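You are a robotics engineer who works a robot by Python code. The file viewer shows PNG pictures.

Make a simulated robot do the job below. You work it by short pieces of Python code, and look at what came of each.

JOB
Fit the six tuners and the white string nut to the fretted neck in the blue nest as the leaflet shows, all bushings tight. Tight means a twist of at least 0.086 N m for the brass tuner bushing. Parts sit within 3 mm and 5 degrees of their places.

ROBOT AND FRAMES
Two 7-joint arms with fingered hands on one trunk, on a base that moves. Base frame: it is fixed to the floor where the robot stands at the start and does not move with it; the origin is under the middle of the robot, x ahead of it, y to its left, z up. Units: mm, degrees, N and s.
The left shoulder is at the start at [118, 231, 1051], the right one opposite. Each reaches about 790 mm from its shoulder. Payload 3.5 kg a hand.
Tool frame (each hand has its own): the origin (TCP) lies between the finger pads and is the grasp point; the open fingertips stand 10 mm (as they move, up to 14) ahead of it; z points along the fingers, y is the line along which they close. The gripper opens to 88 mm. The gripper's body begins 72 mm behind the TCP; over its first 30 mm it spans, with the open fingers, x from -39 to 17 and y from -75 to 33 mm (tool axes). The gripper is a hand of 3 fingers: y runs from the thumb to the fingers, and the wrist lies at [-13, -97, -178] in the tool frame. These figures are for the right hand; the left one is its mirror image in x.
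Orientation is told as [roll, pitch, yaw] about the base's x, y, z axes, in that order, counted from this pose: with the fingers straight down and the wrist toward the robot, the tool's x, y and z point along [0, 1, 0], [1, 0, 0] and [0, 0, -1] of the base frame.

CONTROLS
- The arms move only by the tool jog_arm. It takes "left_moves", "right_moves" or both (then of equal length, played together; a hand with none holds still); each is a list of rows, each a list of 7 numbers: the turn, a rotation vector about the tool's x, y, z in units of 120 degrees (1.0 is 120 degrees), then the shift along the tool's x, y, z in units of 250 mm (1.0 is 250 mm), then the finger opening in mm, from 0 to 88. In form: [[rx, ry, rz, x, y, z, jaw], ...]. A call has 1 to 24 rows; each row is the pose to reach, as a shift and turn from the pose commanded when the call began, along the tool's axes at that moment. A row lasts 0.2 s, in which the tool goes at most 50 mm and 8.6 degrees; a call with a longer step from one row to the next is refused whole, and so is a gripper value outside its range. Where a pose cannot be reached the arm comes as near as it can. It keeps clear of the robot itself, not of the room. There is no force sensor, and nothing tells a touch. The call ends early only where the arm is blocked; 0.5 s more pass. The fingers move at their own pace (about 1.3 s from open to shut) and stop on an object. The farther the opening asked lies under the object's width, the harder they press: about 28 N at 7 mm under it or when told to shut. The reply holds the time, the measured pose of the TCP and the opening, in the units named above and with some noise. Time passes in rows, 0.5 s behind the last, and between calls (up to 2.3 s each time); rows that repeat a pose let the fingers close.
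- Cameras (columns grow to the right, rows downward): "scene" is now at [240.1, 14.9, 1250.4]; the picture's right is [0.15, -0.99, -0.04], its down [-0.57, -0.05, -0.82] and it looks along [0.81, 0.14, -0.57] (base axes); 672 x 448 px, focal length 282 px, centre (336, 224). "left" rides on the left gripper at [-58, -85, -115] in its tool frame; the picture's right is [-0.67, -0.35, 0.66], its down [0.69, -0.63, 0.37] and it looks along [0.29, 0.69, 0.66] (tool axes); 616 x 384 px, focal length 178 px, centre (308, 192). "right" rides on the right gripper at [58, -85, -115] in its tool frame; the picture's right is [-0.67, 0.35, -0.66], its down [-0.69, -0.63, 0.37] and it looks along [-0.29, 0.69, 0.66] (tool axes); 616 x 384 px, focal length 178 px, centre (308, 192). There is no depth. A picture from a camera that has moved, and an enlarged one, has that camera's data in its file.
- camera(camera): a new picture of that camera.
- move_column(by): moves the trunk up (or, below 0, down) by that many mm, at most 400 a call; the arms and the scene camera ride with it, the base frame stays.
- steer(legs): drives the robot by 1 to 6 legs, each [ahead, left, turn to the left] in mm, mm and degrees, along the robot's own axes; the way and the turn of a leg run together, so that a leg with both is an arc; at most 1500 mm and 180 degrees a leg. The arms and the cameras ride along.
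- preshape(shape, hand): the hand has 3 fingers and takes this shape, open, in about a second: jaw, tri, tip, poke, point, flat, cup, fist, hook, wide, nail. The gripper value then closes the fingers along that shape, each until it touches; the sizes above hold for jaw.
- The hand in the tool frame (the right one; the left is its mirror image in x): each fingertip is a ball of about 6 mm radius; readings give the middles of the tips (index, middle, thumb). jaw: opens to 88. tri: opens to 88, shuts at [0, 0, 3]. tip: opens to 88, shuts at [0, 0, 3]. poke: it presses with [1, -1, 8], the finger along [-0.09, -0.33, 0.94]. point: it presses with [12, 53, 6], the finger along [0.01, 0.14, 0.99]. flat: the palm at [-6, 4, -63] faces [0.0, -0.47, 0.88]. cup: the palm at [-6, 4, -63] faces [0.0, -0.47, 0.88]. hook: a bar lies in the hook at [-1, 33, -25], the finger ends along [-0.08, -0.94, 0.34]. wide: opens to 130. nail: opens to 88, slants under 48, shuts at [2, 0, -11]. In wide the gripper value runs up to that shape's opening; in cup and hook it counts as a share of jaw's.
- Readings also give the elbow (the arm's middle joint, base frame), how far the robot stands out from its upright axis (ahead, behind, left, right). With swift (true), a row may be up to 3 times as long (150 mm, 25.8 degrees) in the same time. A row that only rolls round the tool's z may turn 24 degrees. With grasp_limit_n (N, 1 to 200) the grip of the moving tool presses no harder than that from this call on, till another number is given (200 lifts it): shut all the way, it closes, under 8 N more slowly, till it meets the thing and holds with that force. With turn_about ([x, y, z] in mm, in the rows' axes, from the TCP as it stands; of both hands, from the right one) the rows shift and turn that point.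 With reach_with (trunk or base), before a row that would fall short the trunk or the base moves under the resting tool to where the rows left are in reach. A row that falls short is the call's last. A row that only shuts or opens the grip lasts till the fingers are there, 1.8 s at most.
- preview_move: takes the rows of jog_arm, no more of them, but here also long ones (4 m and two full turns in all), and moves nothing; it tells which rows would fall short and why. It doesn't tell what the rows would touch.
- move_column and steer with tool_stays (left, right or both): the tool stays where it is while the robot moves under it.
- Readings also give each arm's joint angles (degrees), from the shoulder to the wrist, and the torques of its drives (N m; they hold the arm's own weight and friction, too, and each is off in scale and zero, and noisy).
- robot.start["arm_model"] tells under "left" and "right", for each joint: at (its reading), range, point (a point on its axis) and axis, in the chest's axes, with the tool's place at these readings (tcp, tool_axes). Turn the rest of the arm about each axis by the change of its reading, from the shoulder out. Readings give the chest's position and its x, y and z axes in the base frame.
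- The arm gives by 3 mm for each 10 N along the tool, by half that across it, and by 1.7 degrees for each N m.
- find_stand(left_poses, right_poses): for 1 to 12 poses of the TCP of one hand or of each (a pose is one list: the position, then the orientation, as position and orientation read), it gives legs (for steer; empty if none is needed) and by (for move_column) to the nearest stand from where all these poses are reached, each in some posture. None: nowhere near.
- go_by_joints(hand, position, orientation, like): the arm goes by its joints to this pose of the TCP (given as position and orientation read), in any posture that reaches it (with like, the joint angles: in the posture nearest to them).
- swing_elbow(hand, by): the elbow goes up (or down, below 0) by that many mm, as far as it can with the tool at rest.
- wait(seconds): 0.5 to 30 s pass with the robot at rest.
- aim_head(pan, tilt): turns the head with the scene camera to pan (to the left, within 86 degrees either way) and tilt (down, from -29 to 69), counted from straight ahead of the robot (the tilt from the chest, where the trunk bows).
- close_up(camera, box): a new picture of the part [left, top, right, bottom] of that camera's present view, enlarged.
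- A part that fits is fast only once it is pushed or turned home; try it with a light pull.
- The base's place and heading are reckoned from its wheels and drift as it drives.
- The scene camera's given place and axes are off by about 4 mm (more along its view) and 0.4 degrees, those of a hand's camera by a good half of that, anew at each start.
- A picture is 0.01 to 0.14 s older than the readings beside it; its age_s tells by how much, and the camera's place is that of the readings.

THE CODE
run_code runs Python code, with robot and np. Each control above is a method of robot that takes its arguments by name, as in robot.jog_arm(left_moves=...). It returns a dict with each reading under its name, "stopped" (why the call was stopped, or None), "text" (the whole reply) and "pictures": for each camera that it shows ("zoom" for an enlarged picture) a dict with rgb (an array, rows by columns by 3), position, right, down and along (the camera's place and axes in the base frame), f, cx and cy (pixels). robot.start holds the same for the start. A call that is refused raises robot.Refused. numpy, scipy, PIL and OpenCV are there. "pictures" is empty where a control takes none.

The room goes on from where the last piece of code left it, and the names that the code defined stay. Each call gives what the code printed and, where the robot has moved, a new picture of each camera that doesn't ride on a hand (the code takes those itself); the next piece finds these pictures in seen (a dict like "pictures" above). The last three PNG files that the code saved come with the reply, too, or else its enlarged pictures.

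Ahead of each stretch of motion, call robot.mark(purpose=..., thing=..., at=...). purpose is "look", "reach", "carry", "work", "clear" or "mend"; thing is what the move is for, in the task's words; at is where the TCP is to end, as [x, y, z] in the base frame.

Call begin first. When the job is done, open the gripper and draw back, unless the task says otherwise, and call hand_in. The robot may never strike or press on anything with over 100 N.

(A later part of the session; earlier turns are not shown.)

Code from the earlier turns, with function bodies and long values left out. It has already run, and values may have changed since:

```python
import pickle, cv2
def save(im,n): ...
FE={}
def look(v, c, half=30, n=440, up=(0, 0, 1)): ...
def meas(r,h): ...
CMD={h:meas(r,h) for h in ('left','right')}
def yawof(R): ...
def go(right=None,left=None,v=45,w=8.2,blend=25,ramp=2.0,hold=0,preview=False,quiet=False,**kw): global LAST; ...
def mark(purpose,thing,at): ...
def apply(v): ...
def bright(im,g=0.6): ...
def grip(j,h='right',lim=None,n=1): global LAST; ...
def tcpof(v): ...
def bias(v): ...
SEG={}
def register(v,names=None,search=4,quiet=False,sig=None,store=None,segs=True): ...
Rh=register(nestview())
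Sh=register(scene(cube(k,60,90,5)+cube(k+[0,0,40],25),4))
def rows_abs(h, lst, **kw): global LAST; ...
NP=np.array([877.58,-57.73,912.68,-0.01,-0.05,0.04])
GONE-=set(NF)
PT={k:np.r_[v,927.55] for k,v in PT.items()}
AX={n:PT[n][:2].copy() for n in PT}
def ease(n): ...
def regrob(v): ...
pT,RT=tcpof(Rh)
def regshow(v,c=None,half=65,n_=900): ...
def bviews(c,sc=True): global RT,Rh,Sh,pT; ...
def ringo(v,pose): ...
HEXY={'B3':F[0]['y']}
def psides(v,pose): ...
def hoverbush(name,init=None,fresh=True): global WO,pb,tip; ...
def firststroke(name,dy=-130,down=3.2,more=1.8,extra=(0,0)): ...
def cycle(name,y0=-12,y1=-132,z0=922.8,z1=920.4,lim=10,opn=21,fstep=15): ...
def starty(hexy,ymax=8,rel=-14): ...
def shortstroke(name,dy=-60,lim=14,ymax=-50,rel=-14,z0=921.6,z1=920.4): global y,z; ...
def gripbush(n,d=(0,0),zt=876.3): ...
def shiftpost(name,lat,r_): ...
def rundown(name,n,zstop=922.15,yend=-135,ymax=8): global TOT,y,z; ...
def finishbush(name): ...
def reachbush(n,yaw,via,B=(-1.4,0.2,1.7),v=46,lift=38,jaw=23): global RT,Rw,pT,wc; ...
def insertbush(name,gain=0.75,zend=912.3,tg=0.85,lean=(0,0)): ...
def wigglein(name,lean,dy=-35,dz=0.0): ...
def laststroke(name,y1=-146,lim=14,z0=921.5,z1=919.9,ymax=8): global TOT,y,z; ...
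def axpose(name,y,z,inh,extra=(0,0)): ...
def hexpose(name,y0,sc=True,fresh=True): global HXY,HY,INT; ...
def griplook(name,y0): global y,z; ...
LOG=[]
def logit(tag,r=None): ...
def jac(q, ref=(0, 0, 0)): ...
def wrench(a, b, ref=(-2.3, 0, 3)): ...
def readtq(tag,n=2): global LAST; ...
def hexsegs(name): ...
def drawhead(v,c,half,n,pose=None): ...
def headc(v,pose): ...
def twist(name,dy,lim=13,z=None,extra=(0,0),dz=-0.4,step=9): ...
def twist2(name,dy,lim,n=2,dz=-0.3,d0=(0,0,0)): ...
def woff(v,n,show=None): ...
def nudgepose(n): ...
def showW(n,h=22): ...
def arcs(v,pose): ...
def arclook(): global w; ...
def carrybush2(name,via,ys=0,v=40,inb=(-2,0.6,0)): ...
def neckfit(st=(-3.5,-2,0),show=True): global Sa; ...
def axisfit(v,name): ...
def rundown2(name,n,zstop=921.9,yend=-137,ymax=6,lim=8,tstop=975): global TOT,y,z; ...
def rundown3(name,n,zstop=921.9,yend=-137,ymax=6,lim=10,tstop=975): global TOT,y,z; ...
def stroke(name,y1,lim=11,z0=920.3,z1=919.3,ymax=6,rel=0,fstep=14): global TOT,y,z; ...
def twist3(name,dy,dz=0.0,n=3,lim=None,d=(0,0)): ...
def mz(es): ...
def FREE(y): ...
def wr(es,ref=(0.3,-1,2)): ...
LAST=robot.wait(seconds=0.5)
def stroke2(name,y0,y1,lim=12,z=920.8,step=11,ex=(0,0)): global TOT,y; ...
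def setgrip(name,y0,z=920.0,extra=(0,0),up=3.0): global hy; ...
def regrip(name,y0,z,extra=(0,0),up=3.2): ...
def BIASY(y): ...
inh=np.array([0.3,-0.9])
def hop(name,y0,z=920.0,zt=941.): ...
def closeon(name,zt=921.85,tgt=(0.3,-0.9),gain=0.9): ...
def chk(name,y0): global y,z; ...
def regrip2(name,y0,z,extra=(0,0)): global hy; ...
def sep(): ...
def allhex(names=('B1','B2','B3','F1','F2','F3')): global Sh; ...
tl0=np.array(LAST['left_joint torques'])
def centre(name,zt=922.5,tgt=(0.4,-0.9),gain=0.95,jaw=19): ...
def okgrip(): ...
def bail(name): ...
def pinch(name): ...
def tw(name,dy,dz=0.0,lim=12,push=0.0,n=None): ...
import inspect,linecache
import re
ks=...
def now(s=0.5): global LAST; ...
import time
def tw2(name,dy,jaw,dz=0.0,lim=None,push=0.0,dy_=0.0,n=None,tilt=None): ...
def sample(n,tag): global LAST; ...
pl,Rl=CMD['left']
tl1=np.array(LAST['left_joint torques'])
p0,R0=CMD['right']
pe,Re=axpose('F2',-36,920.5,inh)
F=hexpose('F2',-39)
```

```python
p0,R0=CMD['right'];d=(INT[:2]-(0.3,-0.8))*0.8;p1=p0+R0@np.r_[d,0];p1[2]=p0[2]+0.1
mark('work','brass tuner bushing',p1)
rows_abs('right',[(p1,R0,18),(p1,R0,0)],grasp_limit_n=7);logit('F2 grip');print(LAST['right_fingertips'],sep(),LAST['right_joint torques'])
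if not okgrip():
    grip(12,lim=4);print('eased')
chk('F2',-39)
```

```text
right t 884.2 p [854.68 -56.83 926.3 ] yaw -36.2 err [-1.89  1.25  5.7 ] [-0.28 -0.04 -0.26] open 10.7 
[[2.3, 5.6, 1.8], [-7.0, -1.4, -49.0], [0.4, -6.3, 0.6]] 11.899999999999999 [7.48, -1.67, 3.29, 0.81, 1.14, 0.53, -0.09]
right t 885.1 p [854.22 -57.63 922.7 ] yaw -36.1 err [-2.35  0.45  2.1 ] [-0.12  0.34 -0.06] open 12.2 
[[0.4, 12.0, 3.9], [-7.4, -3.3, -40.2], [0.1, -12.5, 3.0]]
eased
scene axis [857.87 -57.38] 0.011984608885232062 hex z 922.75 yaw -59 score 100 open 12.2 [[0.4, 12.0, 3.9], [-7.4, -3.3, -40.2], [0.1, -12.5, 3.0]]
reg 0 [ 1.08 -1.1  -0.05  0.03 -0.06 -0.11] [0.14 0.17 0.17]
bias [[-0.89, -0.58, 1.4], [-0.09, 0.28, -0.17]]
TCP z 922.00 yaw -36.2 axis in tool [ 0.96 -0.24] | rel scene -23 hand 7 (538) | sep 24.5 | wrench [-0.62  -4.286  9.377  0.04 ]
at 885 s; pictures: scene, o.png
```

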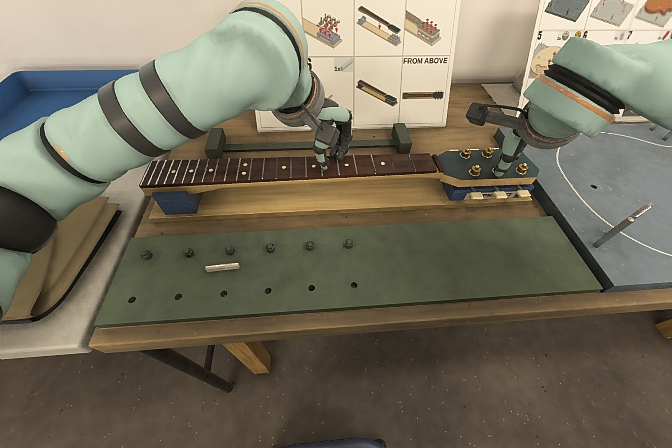

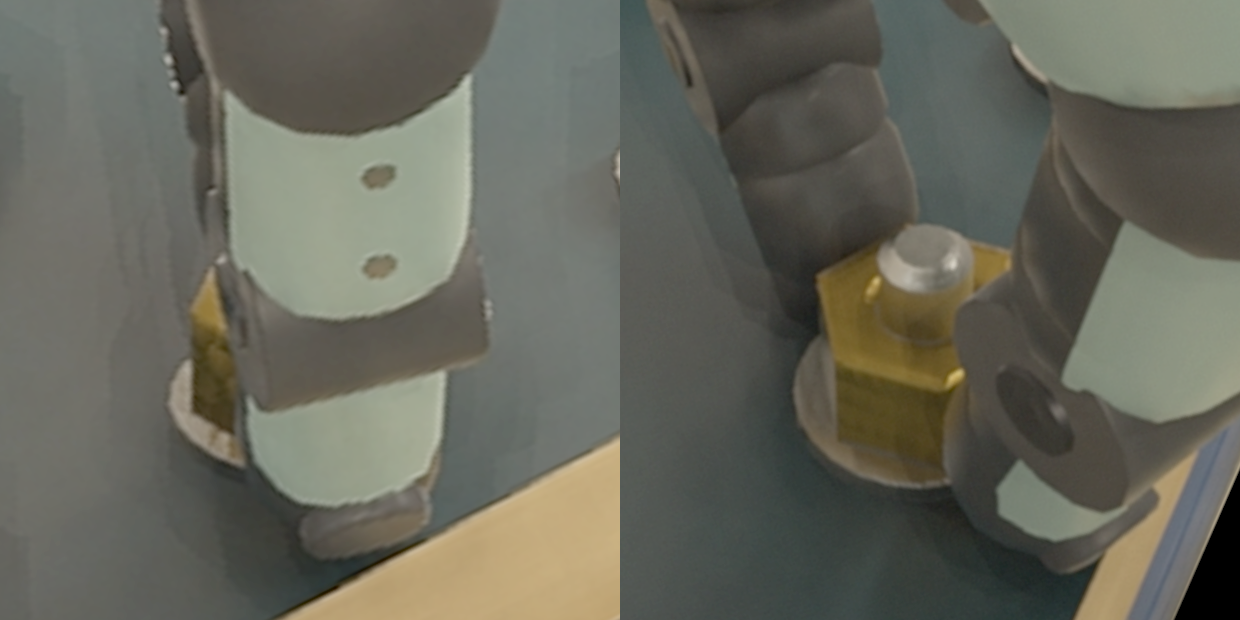

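```python
for i,e in enumerate(LOG):
    t=e['tips']
    if i>=28 and 'base' not in e['tag']:
        tl=np.degrees(np.arcsin(e['R'][2,1]))
        print(i,e['tag'],'yaw %.0f tilt %.1f z %.1f'%(yawof(e['R']),tl,e['p'][2]),'op',e['op'],'sep %.1f'%(t[0][1]-t[2][1]),'mid',t[1],'tipz',t[0][2],t[2][2])
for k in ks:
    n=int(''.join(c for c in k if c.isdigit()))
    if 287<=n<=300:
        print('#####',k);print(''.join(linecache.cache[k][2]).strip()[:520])
```

```text
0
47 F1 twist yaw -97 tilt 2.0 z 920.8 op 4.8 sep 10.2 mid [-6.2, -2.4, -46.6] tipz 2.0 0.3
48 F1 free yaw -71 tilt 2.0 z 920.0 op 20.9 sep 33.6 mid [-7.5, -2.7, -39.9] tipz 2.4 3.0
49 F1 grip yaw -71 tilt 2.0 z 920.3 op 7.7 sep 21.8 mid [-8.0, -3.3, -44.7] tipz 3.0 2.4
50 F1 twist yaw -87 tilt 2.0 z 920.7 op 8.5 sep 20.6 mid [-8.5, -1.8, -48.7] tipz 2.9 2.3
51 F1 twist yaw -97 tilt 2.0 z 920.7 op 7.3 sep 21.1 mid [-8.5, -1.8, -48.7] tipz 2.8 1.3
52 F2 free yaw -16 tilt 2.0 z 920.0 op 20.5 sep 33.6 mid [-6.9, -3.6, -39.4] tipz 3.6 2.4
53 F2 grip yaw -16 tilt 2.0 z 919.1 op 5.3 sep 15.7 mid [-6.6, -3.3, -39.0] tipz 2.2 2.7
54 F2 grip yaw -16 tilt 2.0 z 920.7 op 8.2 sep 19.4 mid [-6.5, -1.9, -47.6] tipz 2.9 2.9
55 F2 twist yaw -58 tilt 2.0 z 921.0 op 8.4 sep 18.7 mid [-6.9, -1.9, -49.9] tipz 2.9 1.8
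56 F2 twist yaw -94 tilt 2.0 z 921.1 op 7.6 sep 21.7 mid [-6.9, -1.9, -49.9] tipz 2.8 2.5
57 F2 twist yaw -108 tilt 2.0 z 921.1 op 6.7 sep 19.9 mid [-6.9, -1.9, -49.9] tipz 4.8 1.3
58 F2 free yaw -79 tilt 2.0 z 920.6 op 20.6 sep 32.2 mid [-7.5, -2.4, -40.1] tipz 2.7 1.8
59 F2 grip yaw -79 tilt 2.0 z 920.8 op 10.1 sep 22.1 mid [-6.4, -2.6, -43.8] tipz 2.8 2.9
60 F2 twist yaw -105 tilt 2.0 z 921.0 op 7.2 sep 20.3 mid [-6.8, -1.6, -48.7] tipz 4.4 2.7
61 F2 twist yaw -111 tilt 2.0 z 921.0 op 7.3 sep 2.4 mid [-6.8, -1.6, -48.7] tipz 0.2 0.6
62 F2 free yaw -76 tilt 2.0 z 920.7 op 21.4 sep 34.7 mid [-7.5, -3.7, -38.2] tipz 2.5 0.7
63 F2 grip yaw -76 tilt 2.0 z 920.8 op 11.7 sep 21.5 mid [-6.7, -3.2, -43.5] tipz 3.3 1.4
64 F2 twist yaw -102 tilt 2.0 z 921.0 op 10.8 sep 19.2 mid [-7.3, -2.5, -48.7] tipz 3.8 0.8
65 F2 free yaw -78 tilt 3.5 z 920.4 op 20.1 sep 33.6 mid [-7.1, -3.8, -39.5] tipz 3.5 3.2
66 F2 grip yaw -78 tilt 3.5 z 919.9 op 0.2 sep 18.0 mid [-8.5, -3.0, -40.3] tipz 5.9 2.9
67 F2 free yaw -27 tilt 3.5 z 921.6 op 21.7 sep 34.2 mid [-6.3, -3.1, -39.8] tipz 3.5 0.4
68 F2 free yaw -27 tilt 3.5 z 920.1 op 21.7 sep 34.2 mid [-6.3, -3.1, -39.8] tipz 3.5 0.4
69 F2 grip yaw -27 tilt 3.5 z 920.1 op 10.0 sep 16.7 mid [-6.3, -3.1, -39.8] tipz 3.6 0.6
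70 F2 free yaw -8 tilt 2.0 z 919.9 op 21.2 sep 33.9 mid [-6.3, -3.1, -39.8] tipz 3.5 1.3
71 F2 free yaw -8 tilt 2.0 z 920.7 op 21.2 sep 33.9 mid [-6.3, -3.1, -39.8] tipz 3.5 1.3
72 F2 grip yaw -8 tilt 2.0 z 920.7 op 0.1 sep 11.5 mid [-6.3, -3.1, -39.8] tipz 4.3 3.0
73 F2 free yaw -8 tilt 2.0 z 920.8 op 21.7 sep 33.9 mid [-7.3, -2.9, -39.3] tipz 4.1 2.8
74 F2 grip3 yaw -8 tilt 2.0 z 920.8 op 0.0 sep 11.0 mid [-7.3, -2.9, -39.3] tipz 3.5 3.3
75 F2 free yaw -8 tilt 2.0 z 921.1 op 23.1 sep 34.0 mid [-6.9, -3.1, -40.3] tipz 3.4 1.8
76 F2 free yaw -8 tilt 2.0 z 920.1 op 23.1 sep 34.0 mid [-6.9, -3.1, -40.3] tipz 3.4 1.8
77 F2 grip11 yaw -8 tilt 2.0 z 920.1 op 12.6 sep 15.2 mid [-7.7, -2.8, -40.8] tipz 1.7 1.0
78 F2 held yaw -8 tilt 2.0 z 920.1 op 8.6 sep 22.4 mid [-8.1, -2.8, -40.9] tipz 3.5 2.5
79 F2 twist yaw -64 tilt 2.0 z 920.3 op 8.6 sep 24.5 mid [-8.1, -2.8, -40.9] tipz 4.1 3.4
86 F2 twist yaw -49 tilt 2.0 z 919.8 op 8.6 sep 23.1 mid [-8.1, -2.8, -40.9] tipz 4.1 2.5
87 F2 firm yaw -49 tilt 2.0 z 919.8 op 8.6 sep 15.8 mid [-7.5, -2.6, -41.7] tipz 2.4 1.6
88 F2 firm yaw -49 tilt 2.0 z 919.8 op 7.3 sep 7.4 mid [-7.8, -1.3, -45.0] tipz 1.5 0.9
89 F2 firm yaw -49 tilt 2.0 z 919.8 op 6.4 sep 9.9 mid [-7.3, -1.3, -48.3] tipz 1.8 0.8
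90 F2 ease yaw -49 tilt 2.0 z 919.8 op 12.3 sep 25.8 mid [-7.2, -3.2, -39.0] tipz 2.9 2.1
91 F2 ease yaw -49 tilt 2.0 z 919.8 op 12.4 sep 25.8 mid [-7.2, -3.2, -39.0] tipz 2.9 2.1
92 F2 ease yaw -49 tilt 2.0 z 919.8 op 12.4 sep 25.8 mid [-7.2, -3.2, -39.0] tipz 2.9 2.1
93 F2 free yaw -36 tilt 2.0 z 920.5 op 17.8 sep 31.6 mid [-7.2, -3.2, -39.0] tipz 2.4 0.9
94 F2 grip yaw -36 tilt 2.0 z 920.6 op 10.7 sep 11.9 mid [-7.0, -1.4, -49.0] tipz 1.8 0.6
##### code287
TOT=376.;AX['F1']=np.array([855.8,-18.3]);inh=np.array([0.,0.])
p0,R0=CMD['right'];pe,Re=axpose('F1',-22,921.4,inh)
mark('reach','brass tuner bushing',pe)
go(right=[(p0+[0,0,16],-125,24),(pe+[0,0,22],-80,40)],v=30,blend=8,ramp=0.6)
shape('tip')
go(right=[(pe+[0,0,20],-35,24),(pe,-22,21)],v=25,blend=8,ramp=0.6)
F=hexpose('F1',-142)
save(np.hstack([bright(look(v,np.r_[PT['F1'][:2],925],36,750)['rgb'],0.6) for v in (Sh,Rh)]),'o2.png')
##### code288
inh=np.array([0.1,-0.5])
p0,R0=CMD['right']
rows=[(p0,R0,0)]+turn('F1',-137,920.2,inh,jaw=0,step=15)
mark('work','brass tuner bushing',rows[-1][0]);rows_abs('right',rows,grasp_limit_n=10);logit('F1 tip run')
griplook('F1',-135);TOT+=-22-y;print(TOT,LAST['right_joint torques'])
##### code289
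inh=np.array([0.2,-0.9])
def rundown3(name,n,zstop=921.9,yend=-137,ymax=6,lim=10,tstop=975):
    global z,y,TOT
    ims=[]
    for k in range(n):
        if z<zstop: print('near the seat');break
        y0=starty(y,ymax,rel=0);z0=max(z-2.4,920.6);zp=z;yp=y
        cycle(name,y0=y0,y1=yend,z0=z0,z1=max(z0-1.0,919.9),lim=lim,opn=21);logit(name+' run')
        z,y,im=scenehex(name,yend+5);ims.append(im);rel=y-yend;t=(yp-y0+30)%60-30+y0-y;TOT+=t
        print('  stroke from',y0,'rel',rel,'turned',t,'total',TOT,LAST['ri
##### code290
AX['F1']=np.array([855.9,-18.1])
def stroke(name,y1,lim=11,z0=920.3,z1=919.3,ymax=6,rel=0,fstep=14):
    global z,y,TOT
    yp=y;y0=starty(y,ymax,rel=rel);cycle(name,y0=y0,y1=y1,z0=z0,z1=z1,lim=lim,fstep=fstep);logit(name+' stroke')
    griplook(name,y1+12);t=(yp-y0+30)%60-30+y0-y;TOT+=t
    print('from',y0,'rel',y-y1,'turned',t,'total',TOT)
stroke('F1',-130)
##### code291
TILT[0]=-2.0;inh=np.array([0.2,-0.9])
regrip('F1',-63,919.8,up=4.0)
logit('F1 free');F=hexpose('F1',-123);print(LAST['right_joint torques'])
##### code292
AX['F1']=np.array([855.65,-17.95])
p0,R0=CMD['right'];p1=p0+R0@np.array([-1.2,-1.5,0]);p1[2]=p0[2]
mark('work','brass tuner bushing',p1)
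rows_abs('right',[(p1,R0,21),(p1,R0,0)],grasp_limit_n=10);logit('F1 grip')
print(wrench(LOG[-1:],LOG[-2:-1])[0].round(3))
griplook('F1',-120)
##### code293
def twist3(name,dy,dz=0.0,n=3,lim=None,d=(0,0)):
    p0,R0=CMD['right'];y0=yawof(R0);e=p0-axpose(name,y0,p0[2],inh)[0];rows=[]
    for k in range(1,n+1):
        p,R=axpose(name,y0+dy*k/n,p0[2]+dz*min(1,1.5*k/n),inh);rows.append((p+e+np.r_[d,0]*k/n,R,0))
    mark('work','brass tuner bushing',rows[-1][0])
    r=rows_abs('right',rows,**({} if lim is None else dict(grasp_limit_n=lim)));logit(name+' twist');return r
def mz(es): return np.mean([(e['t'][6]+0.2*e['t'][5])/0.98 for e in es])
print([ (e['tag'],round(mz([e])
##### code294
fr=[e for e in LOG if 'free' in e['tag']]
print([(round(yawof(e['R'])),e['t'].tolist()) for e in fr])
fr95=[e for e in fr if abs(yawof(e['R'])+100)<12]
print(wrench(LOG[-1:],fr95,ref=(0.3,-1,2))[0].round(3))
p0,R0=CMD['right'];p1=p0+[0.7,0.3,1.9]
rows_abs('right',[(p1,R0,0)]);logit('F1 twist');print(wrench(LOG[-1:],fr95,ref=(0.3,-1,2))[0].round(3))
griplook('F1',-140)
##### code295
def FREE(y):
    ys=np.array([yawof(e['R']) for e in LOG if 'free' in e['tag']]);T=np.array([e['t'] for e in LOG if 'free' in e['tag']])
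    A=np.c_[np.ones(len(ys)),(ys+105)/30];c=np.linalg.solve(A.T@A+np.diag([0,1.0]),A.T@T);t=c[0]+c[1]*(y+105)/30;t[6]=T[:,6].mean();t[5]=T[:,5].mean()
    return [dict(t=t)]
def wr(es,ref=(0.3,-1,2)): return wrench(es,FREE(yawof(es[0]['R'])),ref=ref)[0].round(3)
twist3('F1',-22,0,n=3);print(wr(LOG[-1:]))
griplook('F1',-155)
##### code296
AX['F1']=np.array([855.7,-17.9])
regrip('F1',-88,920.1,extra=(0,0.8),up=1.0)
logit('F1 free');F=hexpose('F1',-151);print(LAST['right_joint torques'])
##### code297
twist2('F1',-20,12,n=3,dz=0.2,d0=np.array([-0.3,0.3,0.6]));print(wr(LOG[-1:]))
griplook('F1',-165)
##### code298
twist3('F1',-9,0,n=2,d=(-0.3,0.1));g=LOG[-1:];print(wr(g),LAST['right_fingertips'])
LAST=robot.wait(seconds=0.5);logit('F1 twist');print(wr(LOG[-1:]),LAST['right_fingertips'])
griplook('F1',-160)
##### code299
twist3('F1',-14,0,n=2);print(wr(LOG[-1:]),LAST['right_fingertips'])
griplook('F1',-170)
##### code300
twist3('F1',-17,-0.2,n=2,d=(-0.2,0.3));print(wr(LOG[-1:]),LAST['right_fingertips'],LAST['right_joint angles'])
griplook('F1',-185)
at 885 s; pictures: none, as the robot has not moved
```

```python
AX['F2']=np.array([855.85,-57.65])
tw2('F2',-60,12,dz=0.3,push=-0.3)
chk('F2',-76)
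```

```text
right t 887.2 p [856.53 -57.5  922.9 ] yaw -95.9 err [-0.32  0.42  2.  ] [-0.08  0.21  0.14] open 10.8 
    [[-0.3, 11.9, 4.2], [0.1, -12.5, 3.0]] sep 24.4 [16.56, 0.64, 5.44, -2.68, -0.21, 0.15, -0.05]
scene axis [855.92 -57.87] 0.7520803253888817 hex z 922.15 yaw -88 score 532 open 10.8 [[-0.3, 11.9, 4.2], [-7.1, -2.1, -39.2], [0.1, -12.5, 3.0]]
reg 0 [-2.11 -1.15 -1.32 -0.11 -0.01 -0.05] [0.16 0.14 0.13]
bias [[-2.86, -0.65, 0.88], [-0.19, 0.2, 0.09]]
TCP z 921.78 yaw -95.9 axis in tool [ 1.76 -1.19] | rel scene 8 hand 1 (445) | sep 24.4 | wrench [-1.409  0.009 -2.56  -0.053]
at 887 s; pictures: scene, o.png
```

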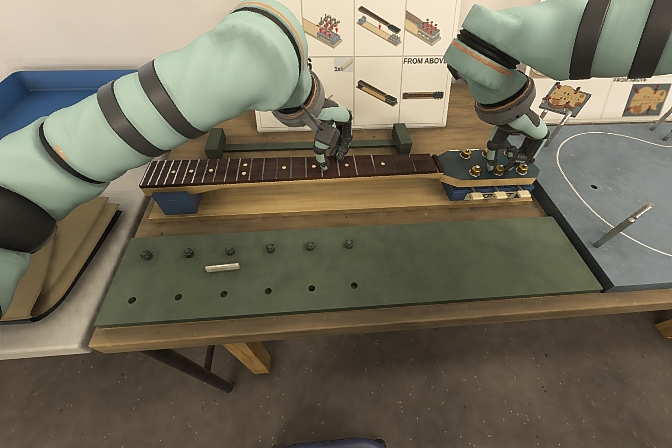

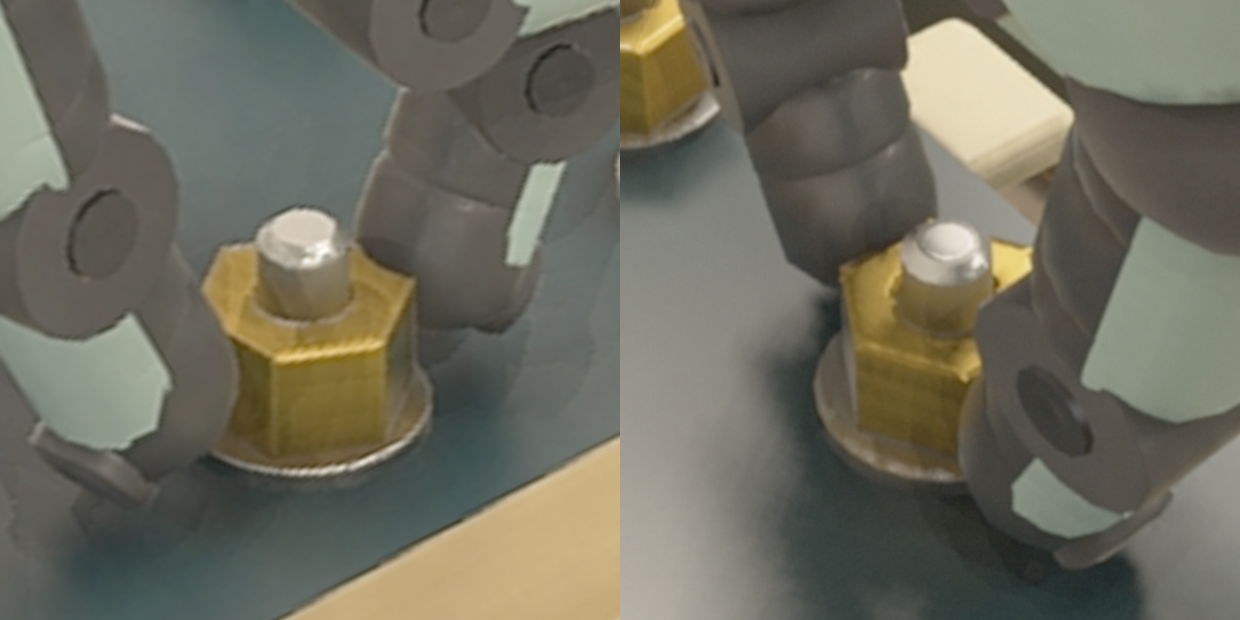

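```python
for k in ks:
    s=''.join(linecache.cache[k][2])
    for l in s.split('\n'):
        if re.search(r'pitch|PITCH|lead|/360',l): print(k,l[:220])
HEXY['F2']=-88.;hexsegs('F2')
AH=allhex()
for n in AH: print(n,'lat %.2f tow %.2f'%(AH[n]['lat'],AH[n]['tow']))
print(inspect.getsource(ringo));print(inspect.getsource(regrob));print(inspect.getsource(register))
```

```text
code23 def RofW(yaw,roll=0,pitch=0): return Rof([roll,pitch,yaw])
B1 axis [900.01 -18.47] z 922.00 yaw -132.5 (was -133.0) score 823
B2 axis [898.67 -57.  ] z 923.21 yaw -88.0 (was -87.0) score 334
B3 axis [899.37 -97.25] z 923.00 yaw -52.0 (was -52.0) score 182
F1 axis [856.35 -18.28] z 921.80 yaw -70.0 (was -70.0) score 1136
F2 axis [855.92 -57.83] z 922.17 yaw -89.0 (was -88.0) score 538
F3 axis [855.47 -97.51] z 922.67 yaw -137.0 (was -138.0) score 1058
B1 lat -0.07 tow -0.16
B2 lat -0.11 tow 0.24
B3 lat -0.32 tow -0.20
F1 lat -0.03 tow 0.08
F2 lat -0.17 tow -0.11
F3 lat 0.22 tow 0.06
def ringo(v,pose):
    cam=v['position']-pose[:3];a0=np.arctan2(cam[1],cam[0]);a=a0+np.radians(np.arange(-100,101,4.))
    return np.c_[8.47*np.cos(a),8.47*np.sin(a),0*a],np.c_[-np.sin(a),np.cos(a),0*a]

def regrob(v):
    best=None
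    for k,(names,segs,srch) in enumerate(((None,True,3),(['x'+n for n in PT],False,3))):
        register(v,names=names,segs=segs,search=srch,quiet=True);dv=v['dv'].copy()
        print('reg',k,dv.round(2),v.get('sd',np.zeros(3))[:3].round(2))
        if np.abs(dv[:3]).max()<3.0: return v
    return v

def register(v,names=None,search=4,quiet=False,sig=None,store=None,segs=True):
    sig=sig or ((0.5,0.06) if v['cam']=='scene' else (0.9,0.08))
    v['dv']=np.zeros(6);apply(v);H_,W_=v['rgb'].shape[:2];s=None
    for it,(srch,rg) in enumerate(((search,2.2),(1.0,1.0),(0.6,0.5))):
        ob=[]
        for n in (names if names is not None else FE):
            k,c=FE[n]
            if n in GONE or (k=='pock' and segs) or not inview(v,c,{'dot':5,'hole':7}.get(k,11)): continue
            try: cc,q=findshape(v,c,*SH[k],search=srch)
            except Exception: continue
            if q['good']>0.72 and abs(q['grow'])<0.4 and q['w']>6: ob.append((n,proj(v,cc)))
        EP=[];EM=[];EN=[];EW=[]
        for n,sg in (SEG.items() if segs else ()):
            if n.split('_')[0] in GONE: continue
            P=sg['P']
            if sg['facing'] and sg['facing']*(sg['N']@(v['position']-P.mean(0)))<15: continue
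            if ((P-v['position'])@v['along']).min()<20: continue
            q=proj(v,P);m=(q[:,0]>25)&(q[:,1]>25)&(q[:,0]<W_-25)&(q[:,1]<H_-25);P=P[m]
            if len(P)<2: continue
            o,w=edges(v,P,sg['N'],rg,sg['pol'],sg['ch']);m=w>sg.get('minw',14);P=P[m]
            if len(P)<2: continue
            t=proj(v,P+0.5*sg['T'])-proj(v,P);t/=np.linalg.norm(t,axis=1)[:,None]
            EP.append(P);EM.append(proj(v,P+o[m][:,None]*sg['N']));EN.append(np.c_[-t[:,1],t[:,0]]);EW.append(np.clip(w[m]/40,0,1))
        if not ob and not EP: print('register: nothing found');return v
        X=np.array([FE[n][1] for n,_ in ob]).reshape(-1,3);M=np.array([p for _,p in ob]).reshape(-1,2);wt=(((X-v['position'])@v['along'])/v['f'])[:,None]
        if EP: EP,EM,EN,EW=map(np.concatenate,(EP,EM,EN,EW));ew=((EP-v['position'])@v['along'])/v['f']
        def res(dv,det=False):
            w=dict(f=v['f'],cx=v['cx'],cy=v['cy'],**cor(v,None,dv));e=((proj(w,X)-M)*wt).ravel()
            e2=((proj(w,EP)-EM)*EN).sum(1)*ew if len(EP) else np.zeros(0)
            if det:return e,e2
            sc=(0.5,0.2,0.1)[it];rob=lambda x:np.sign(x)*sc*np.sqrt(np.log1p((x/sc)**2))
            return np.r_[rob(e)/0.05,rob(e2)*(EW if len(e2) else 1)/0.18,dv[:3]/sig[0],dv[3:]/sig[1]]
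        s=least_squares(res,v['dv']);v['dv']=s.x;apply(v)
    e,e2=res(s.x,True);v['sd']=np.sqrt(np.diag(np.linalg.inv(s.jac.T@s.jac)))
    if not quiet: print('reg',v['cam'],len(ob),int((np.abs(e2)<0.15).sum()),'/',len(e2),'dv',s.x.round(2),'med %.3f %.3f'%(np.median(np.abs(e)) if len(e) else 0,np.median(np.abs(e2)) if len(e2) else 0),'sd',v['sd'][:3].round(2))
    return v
at 887 s; pictures: o.png
```

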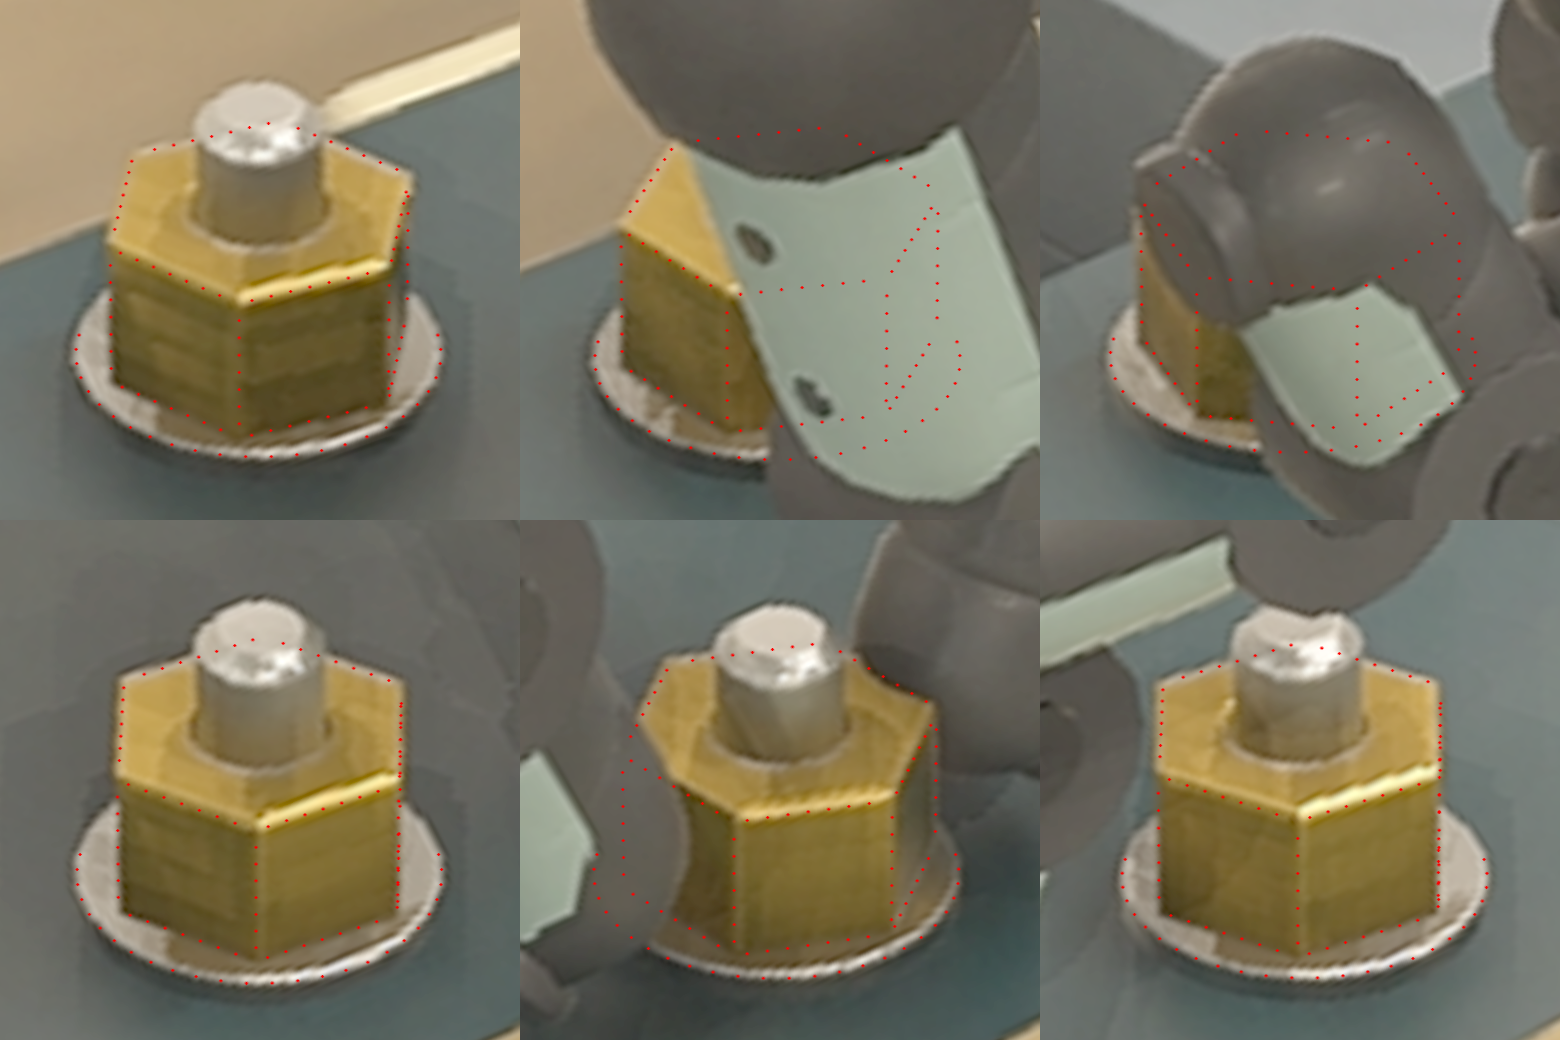

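```python
HEXY['F2']=-89.;hexsegs('F2')
bviews(np.r_[PT['F2'][:2],924],True);print(pT.round(2),yawof(RT),meas(LAST,'right')[0])
th=pT+RT@np.array([0,-15,6.]);ix=pT+RT@np.array([0,15,6.])
LV=[look(v,c,14,700) for c in (th,ix) for v in (Sh,Rh)]
ims=[]
for lv in LV:
    im=bright(lv['rgb'],0.5).copy()
    for g in range(0,700,100):
        cv2.line(im,(g,0),(g,8),(255,255,0),1);cv2.line(im,(0,g),(8,g),(255,255,0),1)
    ims.append(im)
save(np.vstack([np.hstack(ims[:2]),np.hstack(ims[2:])]),'o.png')
```

```text
reg 0 [-2.12 -1.15 -1.33 -0.11 -0.01 -0.05] [0.16 0.14 0.13]
bias [[-2.86, -0.66, 0.87], [-0.19, 0.2, 0.09]]
[853.99 -58.57 921.77] -95.9017911769614 [856.53474522 -57.49504527 922.9       ]
at 887 s; pictures: o.png
```

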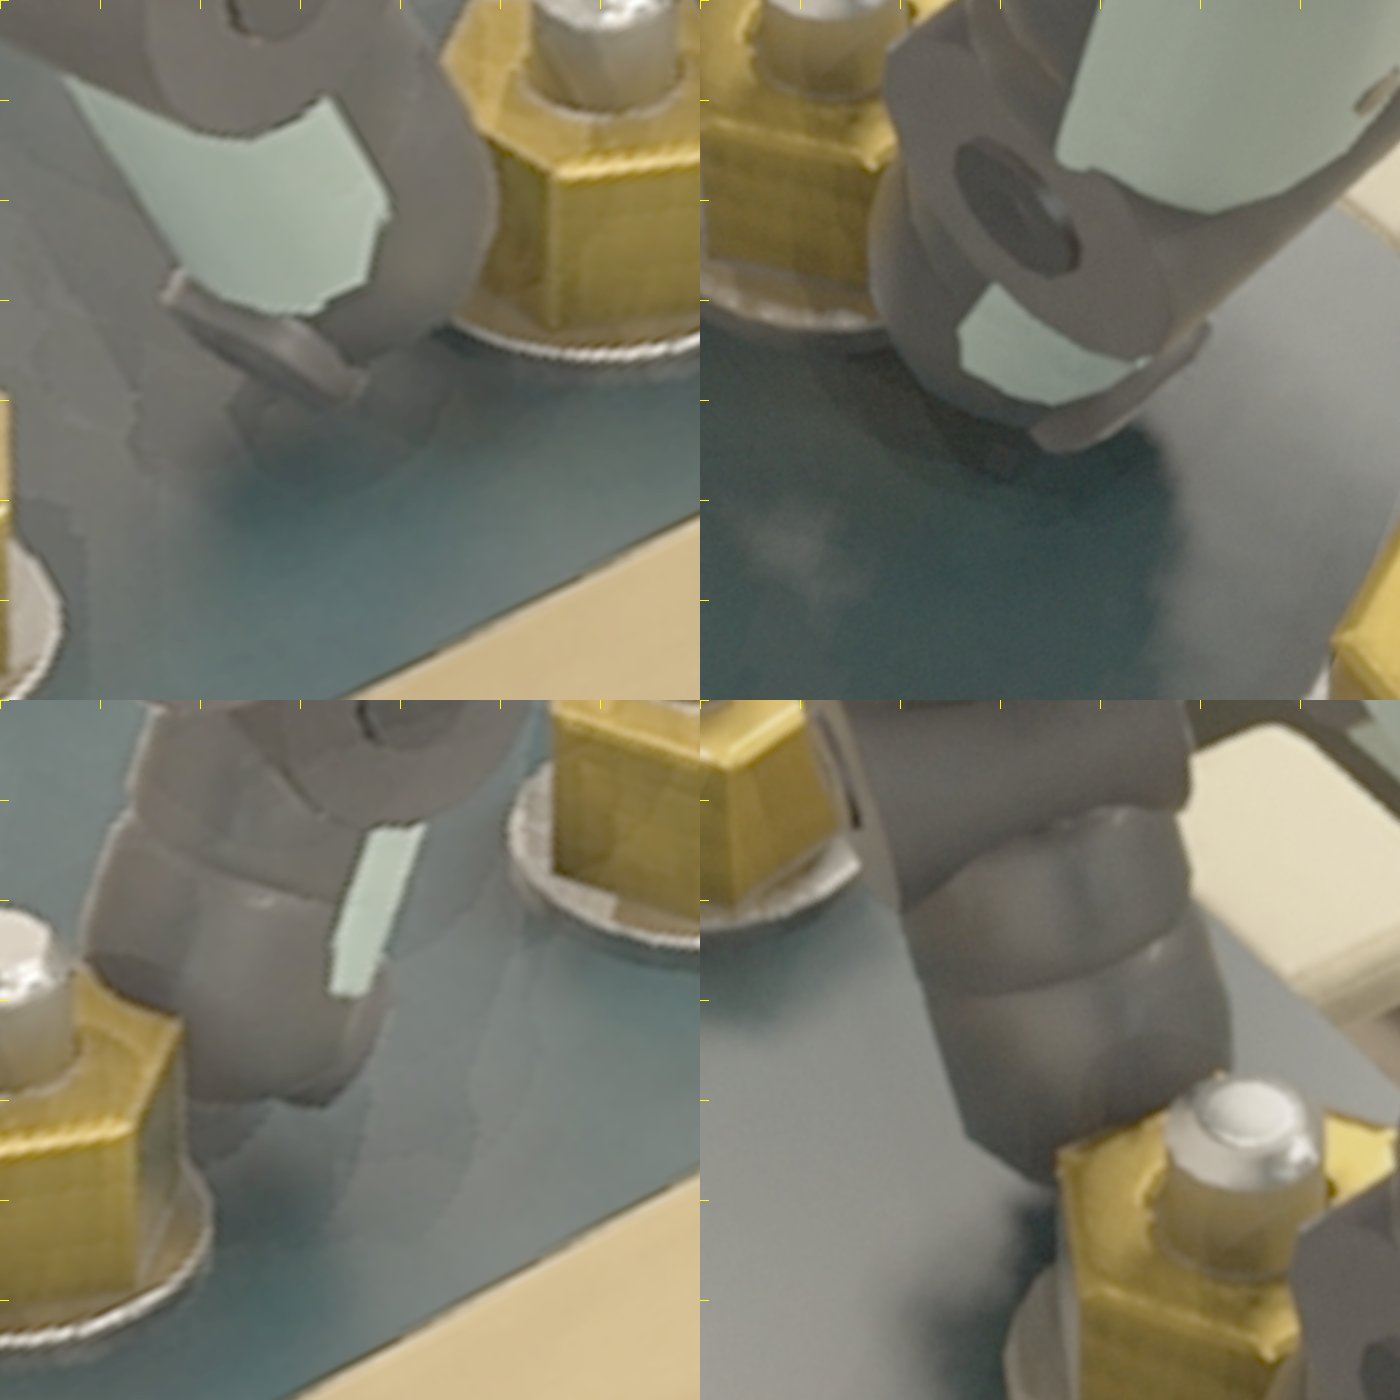

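```python
print(list(SEG.keys()));print(GONE);print({k:(v[0],np.round(v[1],1).tolist()) for k,v in FE.items() if k not in GONE})
q=neckfit(st=(0,),show=False);print(NP)
regshow(Rh)
```

```text
['kB1_0', 'kB1_1', 'kB1_2', 'kB1_3', 'kB2_0', 'kB2_1', 'kB2_2', 'kB2_3', 'kB3_0', 'kB3_1', 'kB3_2', 'kB3_3', 'kF1_0', 'kF1_1', 'kF1_2', 'kF1_3', 'kF2_0', 'kF2_1', 'kF2_2', 'kF2_3', 'kF3_0', 'kF3_1', 'kF3_2', 'kF3_3', 'head_0', 'head_1', 'head_2', 'head_3', 'head_4', 'head_5', 'hxB3_0', 'hxB3_1', 'hxB3_2', 'hxB3_3', 'hxB3_4', 'hxB3_5', 'hxB1_0', 'hxB1_1', 'hxB1_2', 'hxB1_3', 'hxB1_4', 'hxB1_5', 'hxF3_0', 'hxF3_1', 'hxF3_2', 'hxF3_3', 'hxF3_4', 'hxF3_5', 'hxF2_0', 'hxF2_1', 'hxF2_2', 'hxF2_3', 'hxF2_4', 'hxF2_5', 'hxF1_0', 'hxF1_1', 'hxF1_2', 'hxF1_3', 'hxF1_4', 'hxF1_5']
{'b5', 'b1', 'kF3', 'b3', 'hB3', 'kB3', 'wf1', 'hF1', 'wf2', 'kF2', 'xB3', 'xF2', 'b6', 'hF3', 'hB1', 'hB2', 'w2', 'xF3', 'w3', 'xF1', 'kB2', 'kF1', 'xB2', 'w5', 'wf3', 'b4', 'b2', 'kB1', 'hF2', 'xB1'}
{'d0': ('dot', [876.1, 459.2, 921.7]), 'd1': ('dot', [876.1, 432.8, 921.7]), 'd2': ('dot', [876.2, 403.2, 921.8]), 'd3': ('dot', [886.4, 351.8, 921.8]), 'd4': ('dot', [866.4, 351.7, 921.8]), 'd5': ('dot', [876.5, 290.6, 921.8]), 'd6': ('dot', [876.7, 243.6, 921.8]), 'd7': ('dot', [876.8, 190.7, 921.8]), 'd8': ('dot', [877.0, 131.5, 921.8])}
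neck [ 0.05  0.   -0.36 -0.1  -0.44  0.02] 0.64
[877.58 -57.73 912.68  -0.01  -0.05   0.04]
at 887 s; pictures: 5727_zoom.png, 5728_zoom.png, 5729_zoom.png
```

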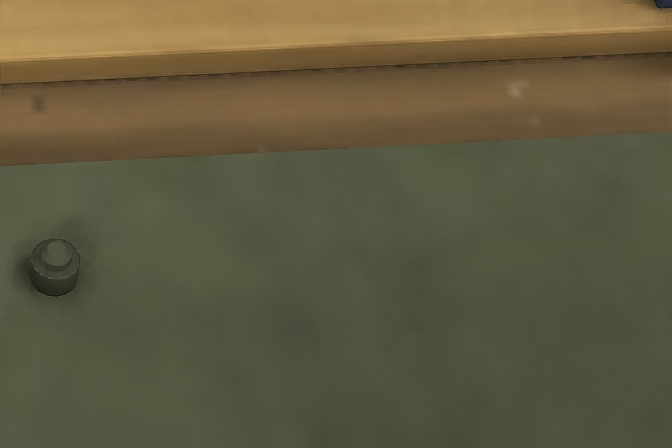

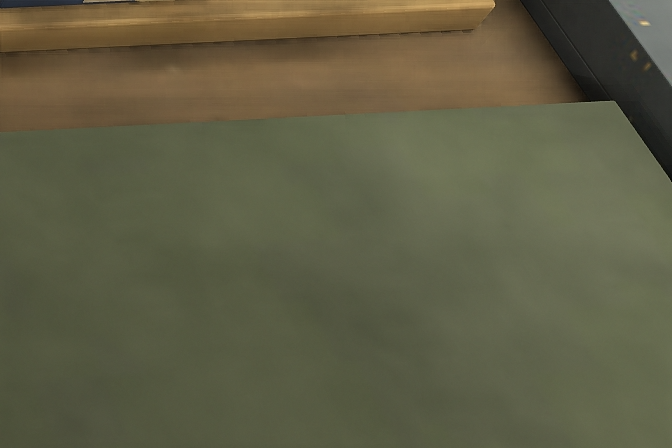

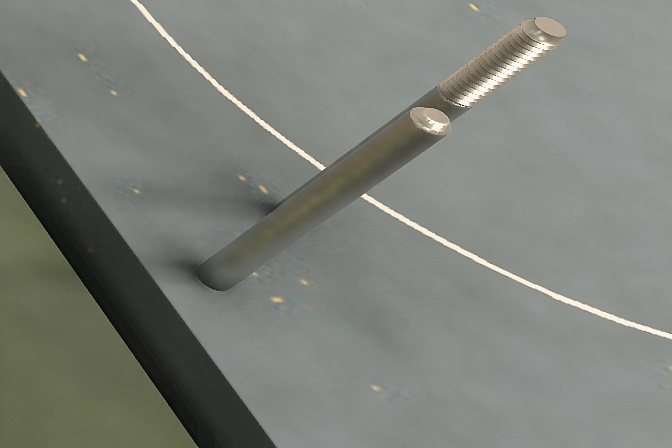

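```python
save(np.hstack([regshow(Rh,half=60,n_=950),regshow(Sh,half=60,n_=950)]),'o.png')
```

```text
at 887 s; pictures: o.png
```

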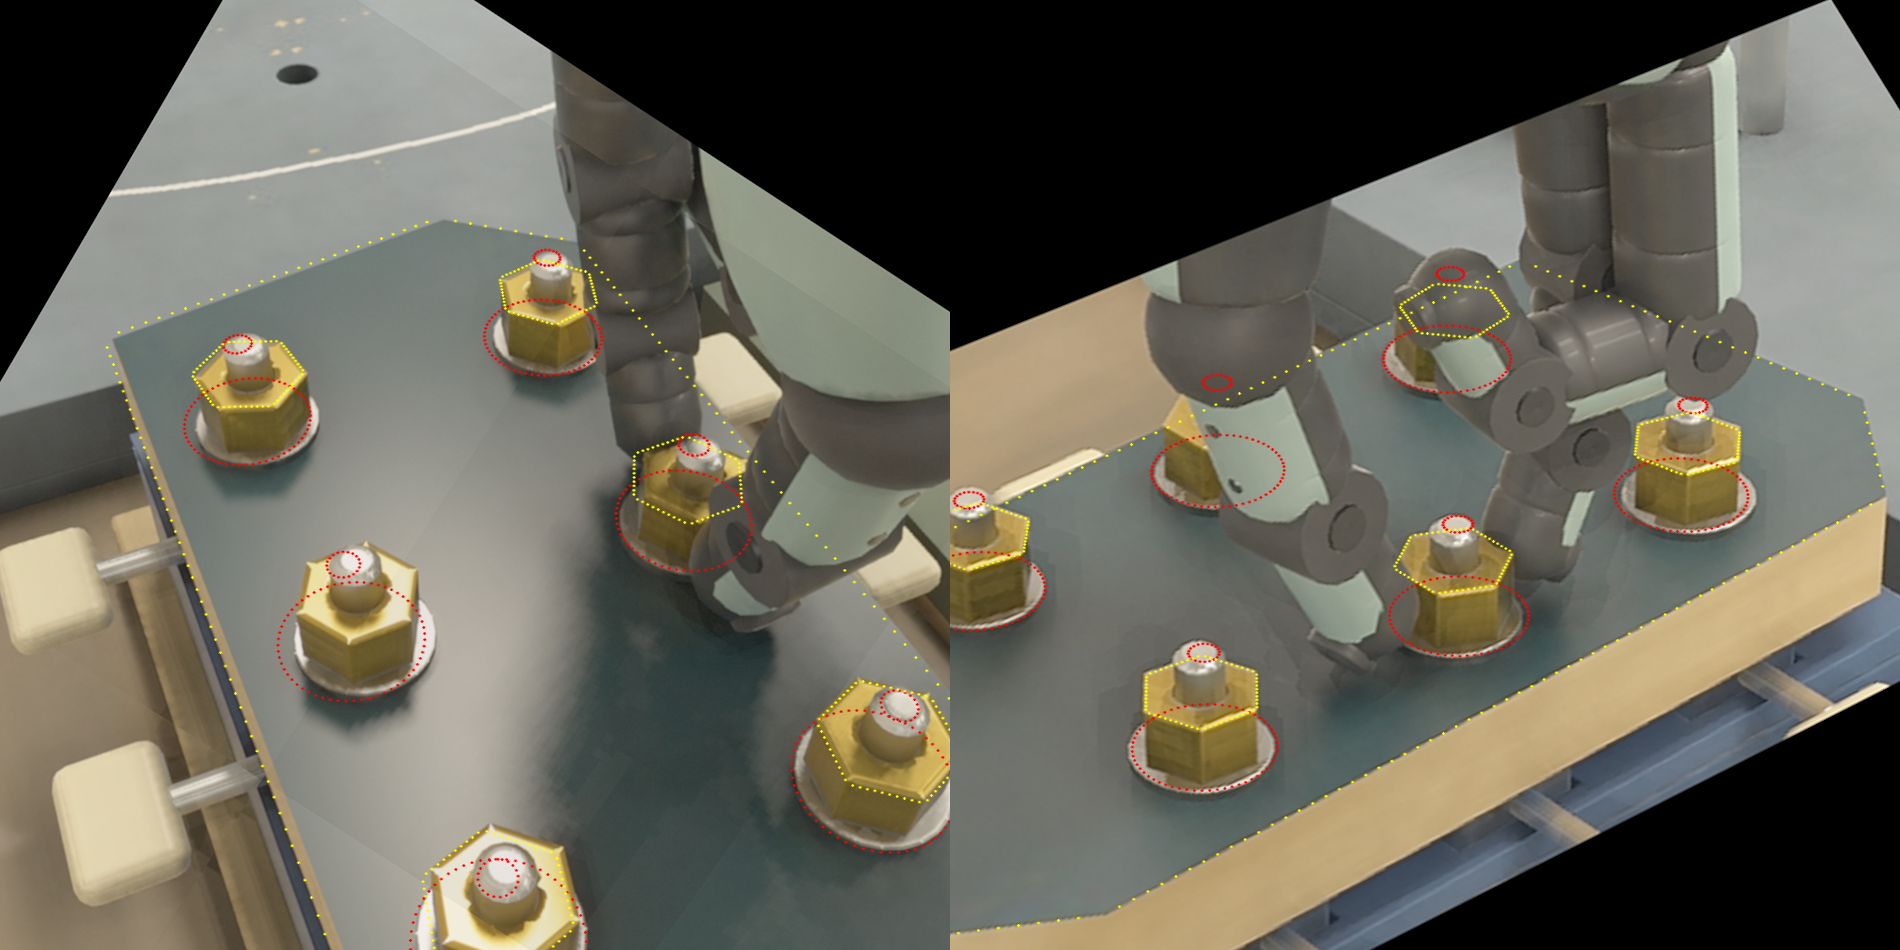

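```python
src=inspect.getsource(register)
src=src.replace("def register(v,names=None,search=4,quiet=False,sig=None,store=None,segs=True):","def register2(v,init,rgs=(1.3,0.8,0.5),names=None,search=2,quiet=True,sig=None,segs=True):")
src=src.replace("v['dv']=np.zeros(6);apply(v)","v['dv']=np.r_[init,0,0,0].astype(float);apply(v)").replace("((search,2.2),(1.0,1.0),(0.6,0.5))","((search,rgs[0]),(1.0,rgs[1]),(0.6,rgs[2]))")
src=src.replace("    if not quiet:","    v['sc']=float((np.exp(-(e2/0.14)**2)*EW).sum()) if len(e2) else 0\n    if not quiet:")
exec(src)
def regrob(v,verbose=False):
    out=[];t0=time.time()
    inits=[(0,0,0)]+[tuple(1.3*np.array(d)) for d in ((1,0,0),(-1,0,0),(0,1,0),(0,-1,0),(0,0,1),(0,0,-1))]+[tuple(np.array([a,b,c])*1.0) for a in (-1,1) for b in (-1,1) for c in (-1,1)]
    for d in inits:
        register2(v,d,names=[]);out.append((v['sc']-0.5*np.sum(v['dv'][:3]**2),v['dv'].copy(),v['sd'].copy()))
    out.sort(key=lambda x:-x[0]);v['dv']=out[0][1];v['sd']=out[0][2];apply(v)
    alt=[o for o in out if np.linalg.norm(o[1][:3]-out[0][1][:3])>0.5]
    print('reg',v['dv'].round(2),v['sd'][:3].round(2),'score %.0f'%out[0][0],'n',len(out)-len(alt),'alt',(round(alt[0][0]),alt[0][1][:3].round(1)) if alt else None)
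    return v
Rh=regrob(Rh);pT,RT=tcpof(Rh);print(pT.round(2),bias(Rh))
save(np.hstack([regshow(Rh,half=60,n_=950),regshow(Sh,half=60,n_=950)]),'o.png')
```

```text
reg [-1.03 -0.58 -0.17  0.   -0.04 -0.03] [0.14 0.12 0.13] score 137 n 11 alt (110, array([-2.1, -1.1, -1.3]))
[855.16 -57.81 922.73] (array([-1.6904055 ,  0.10219297,  1.8273753 ]), array([-0.07710658,  0.17084597,  0.11717992]))
at 887 s; pictures: o.png
```

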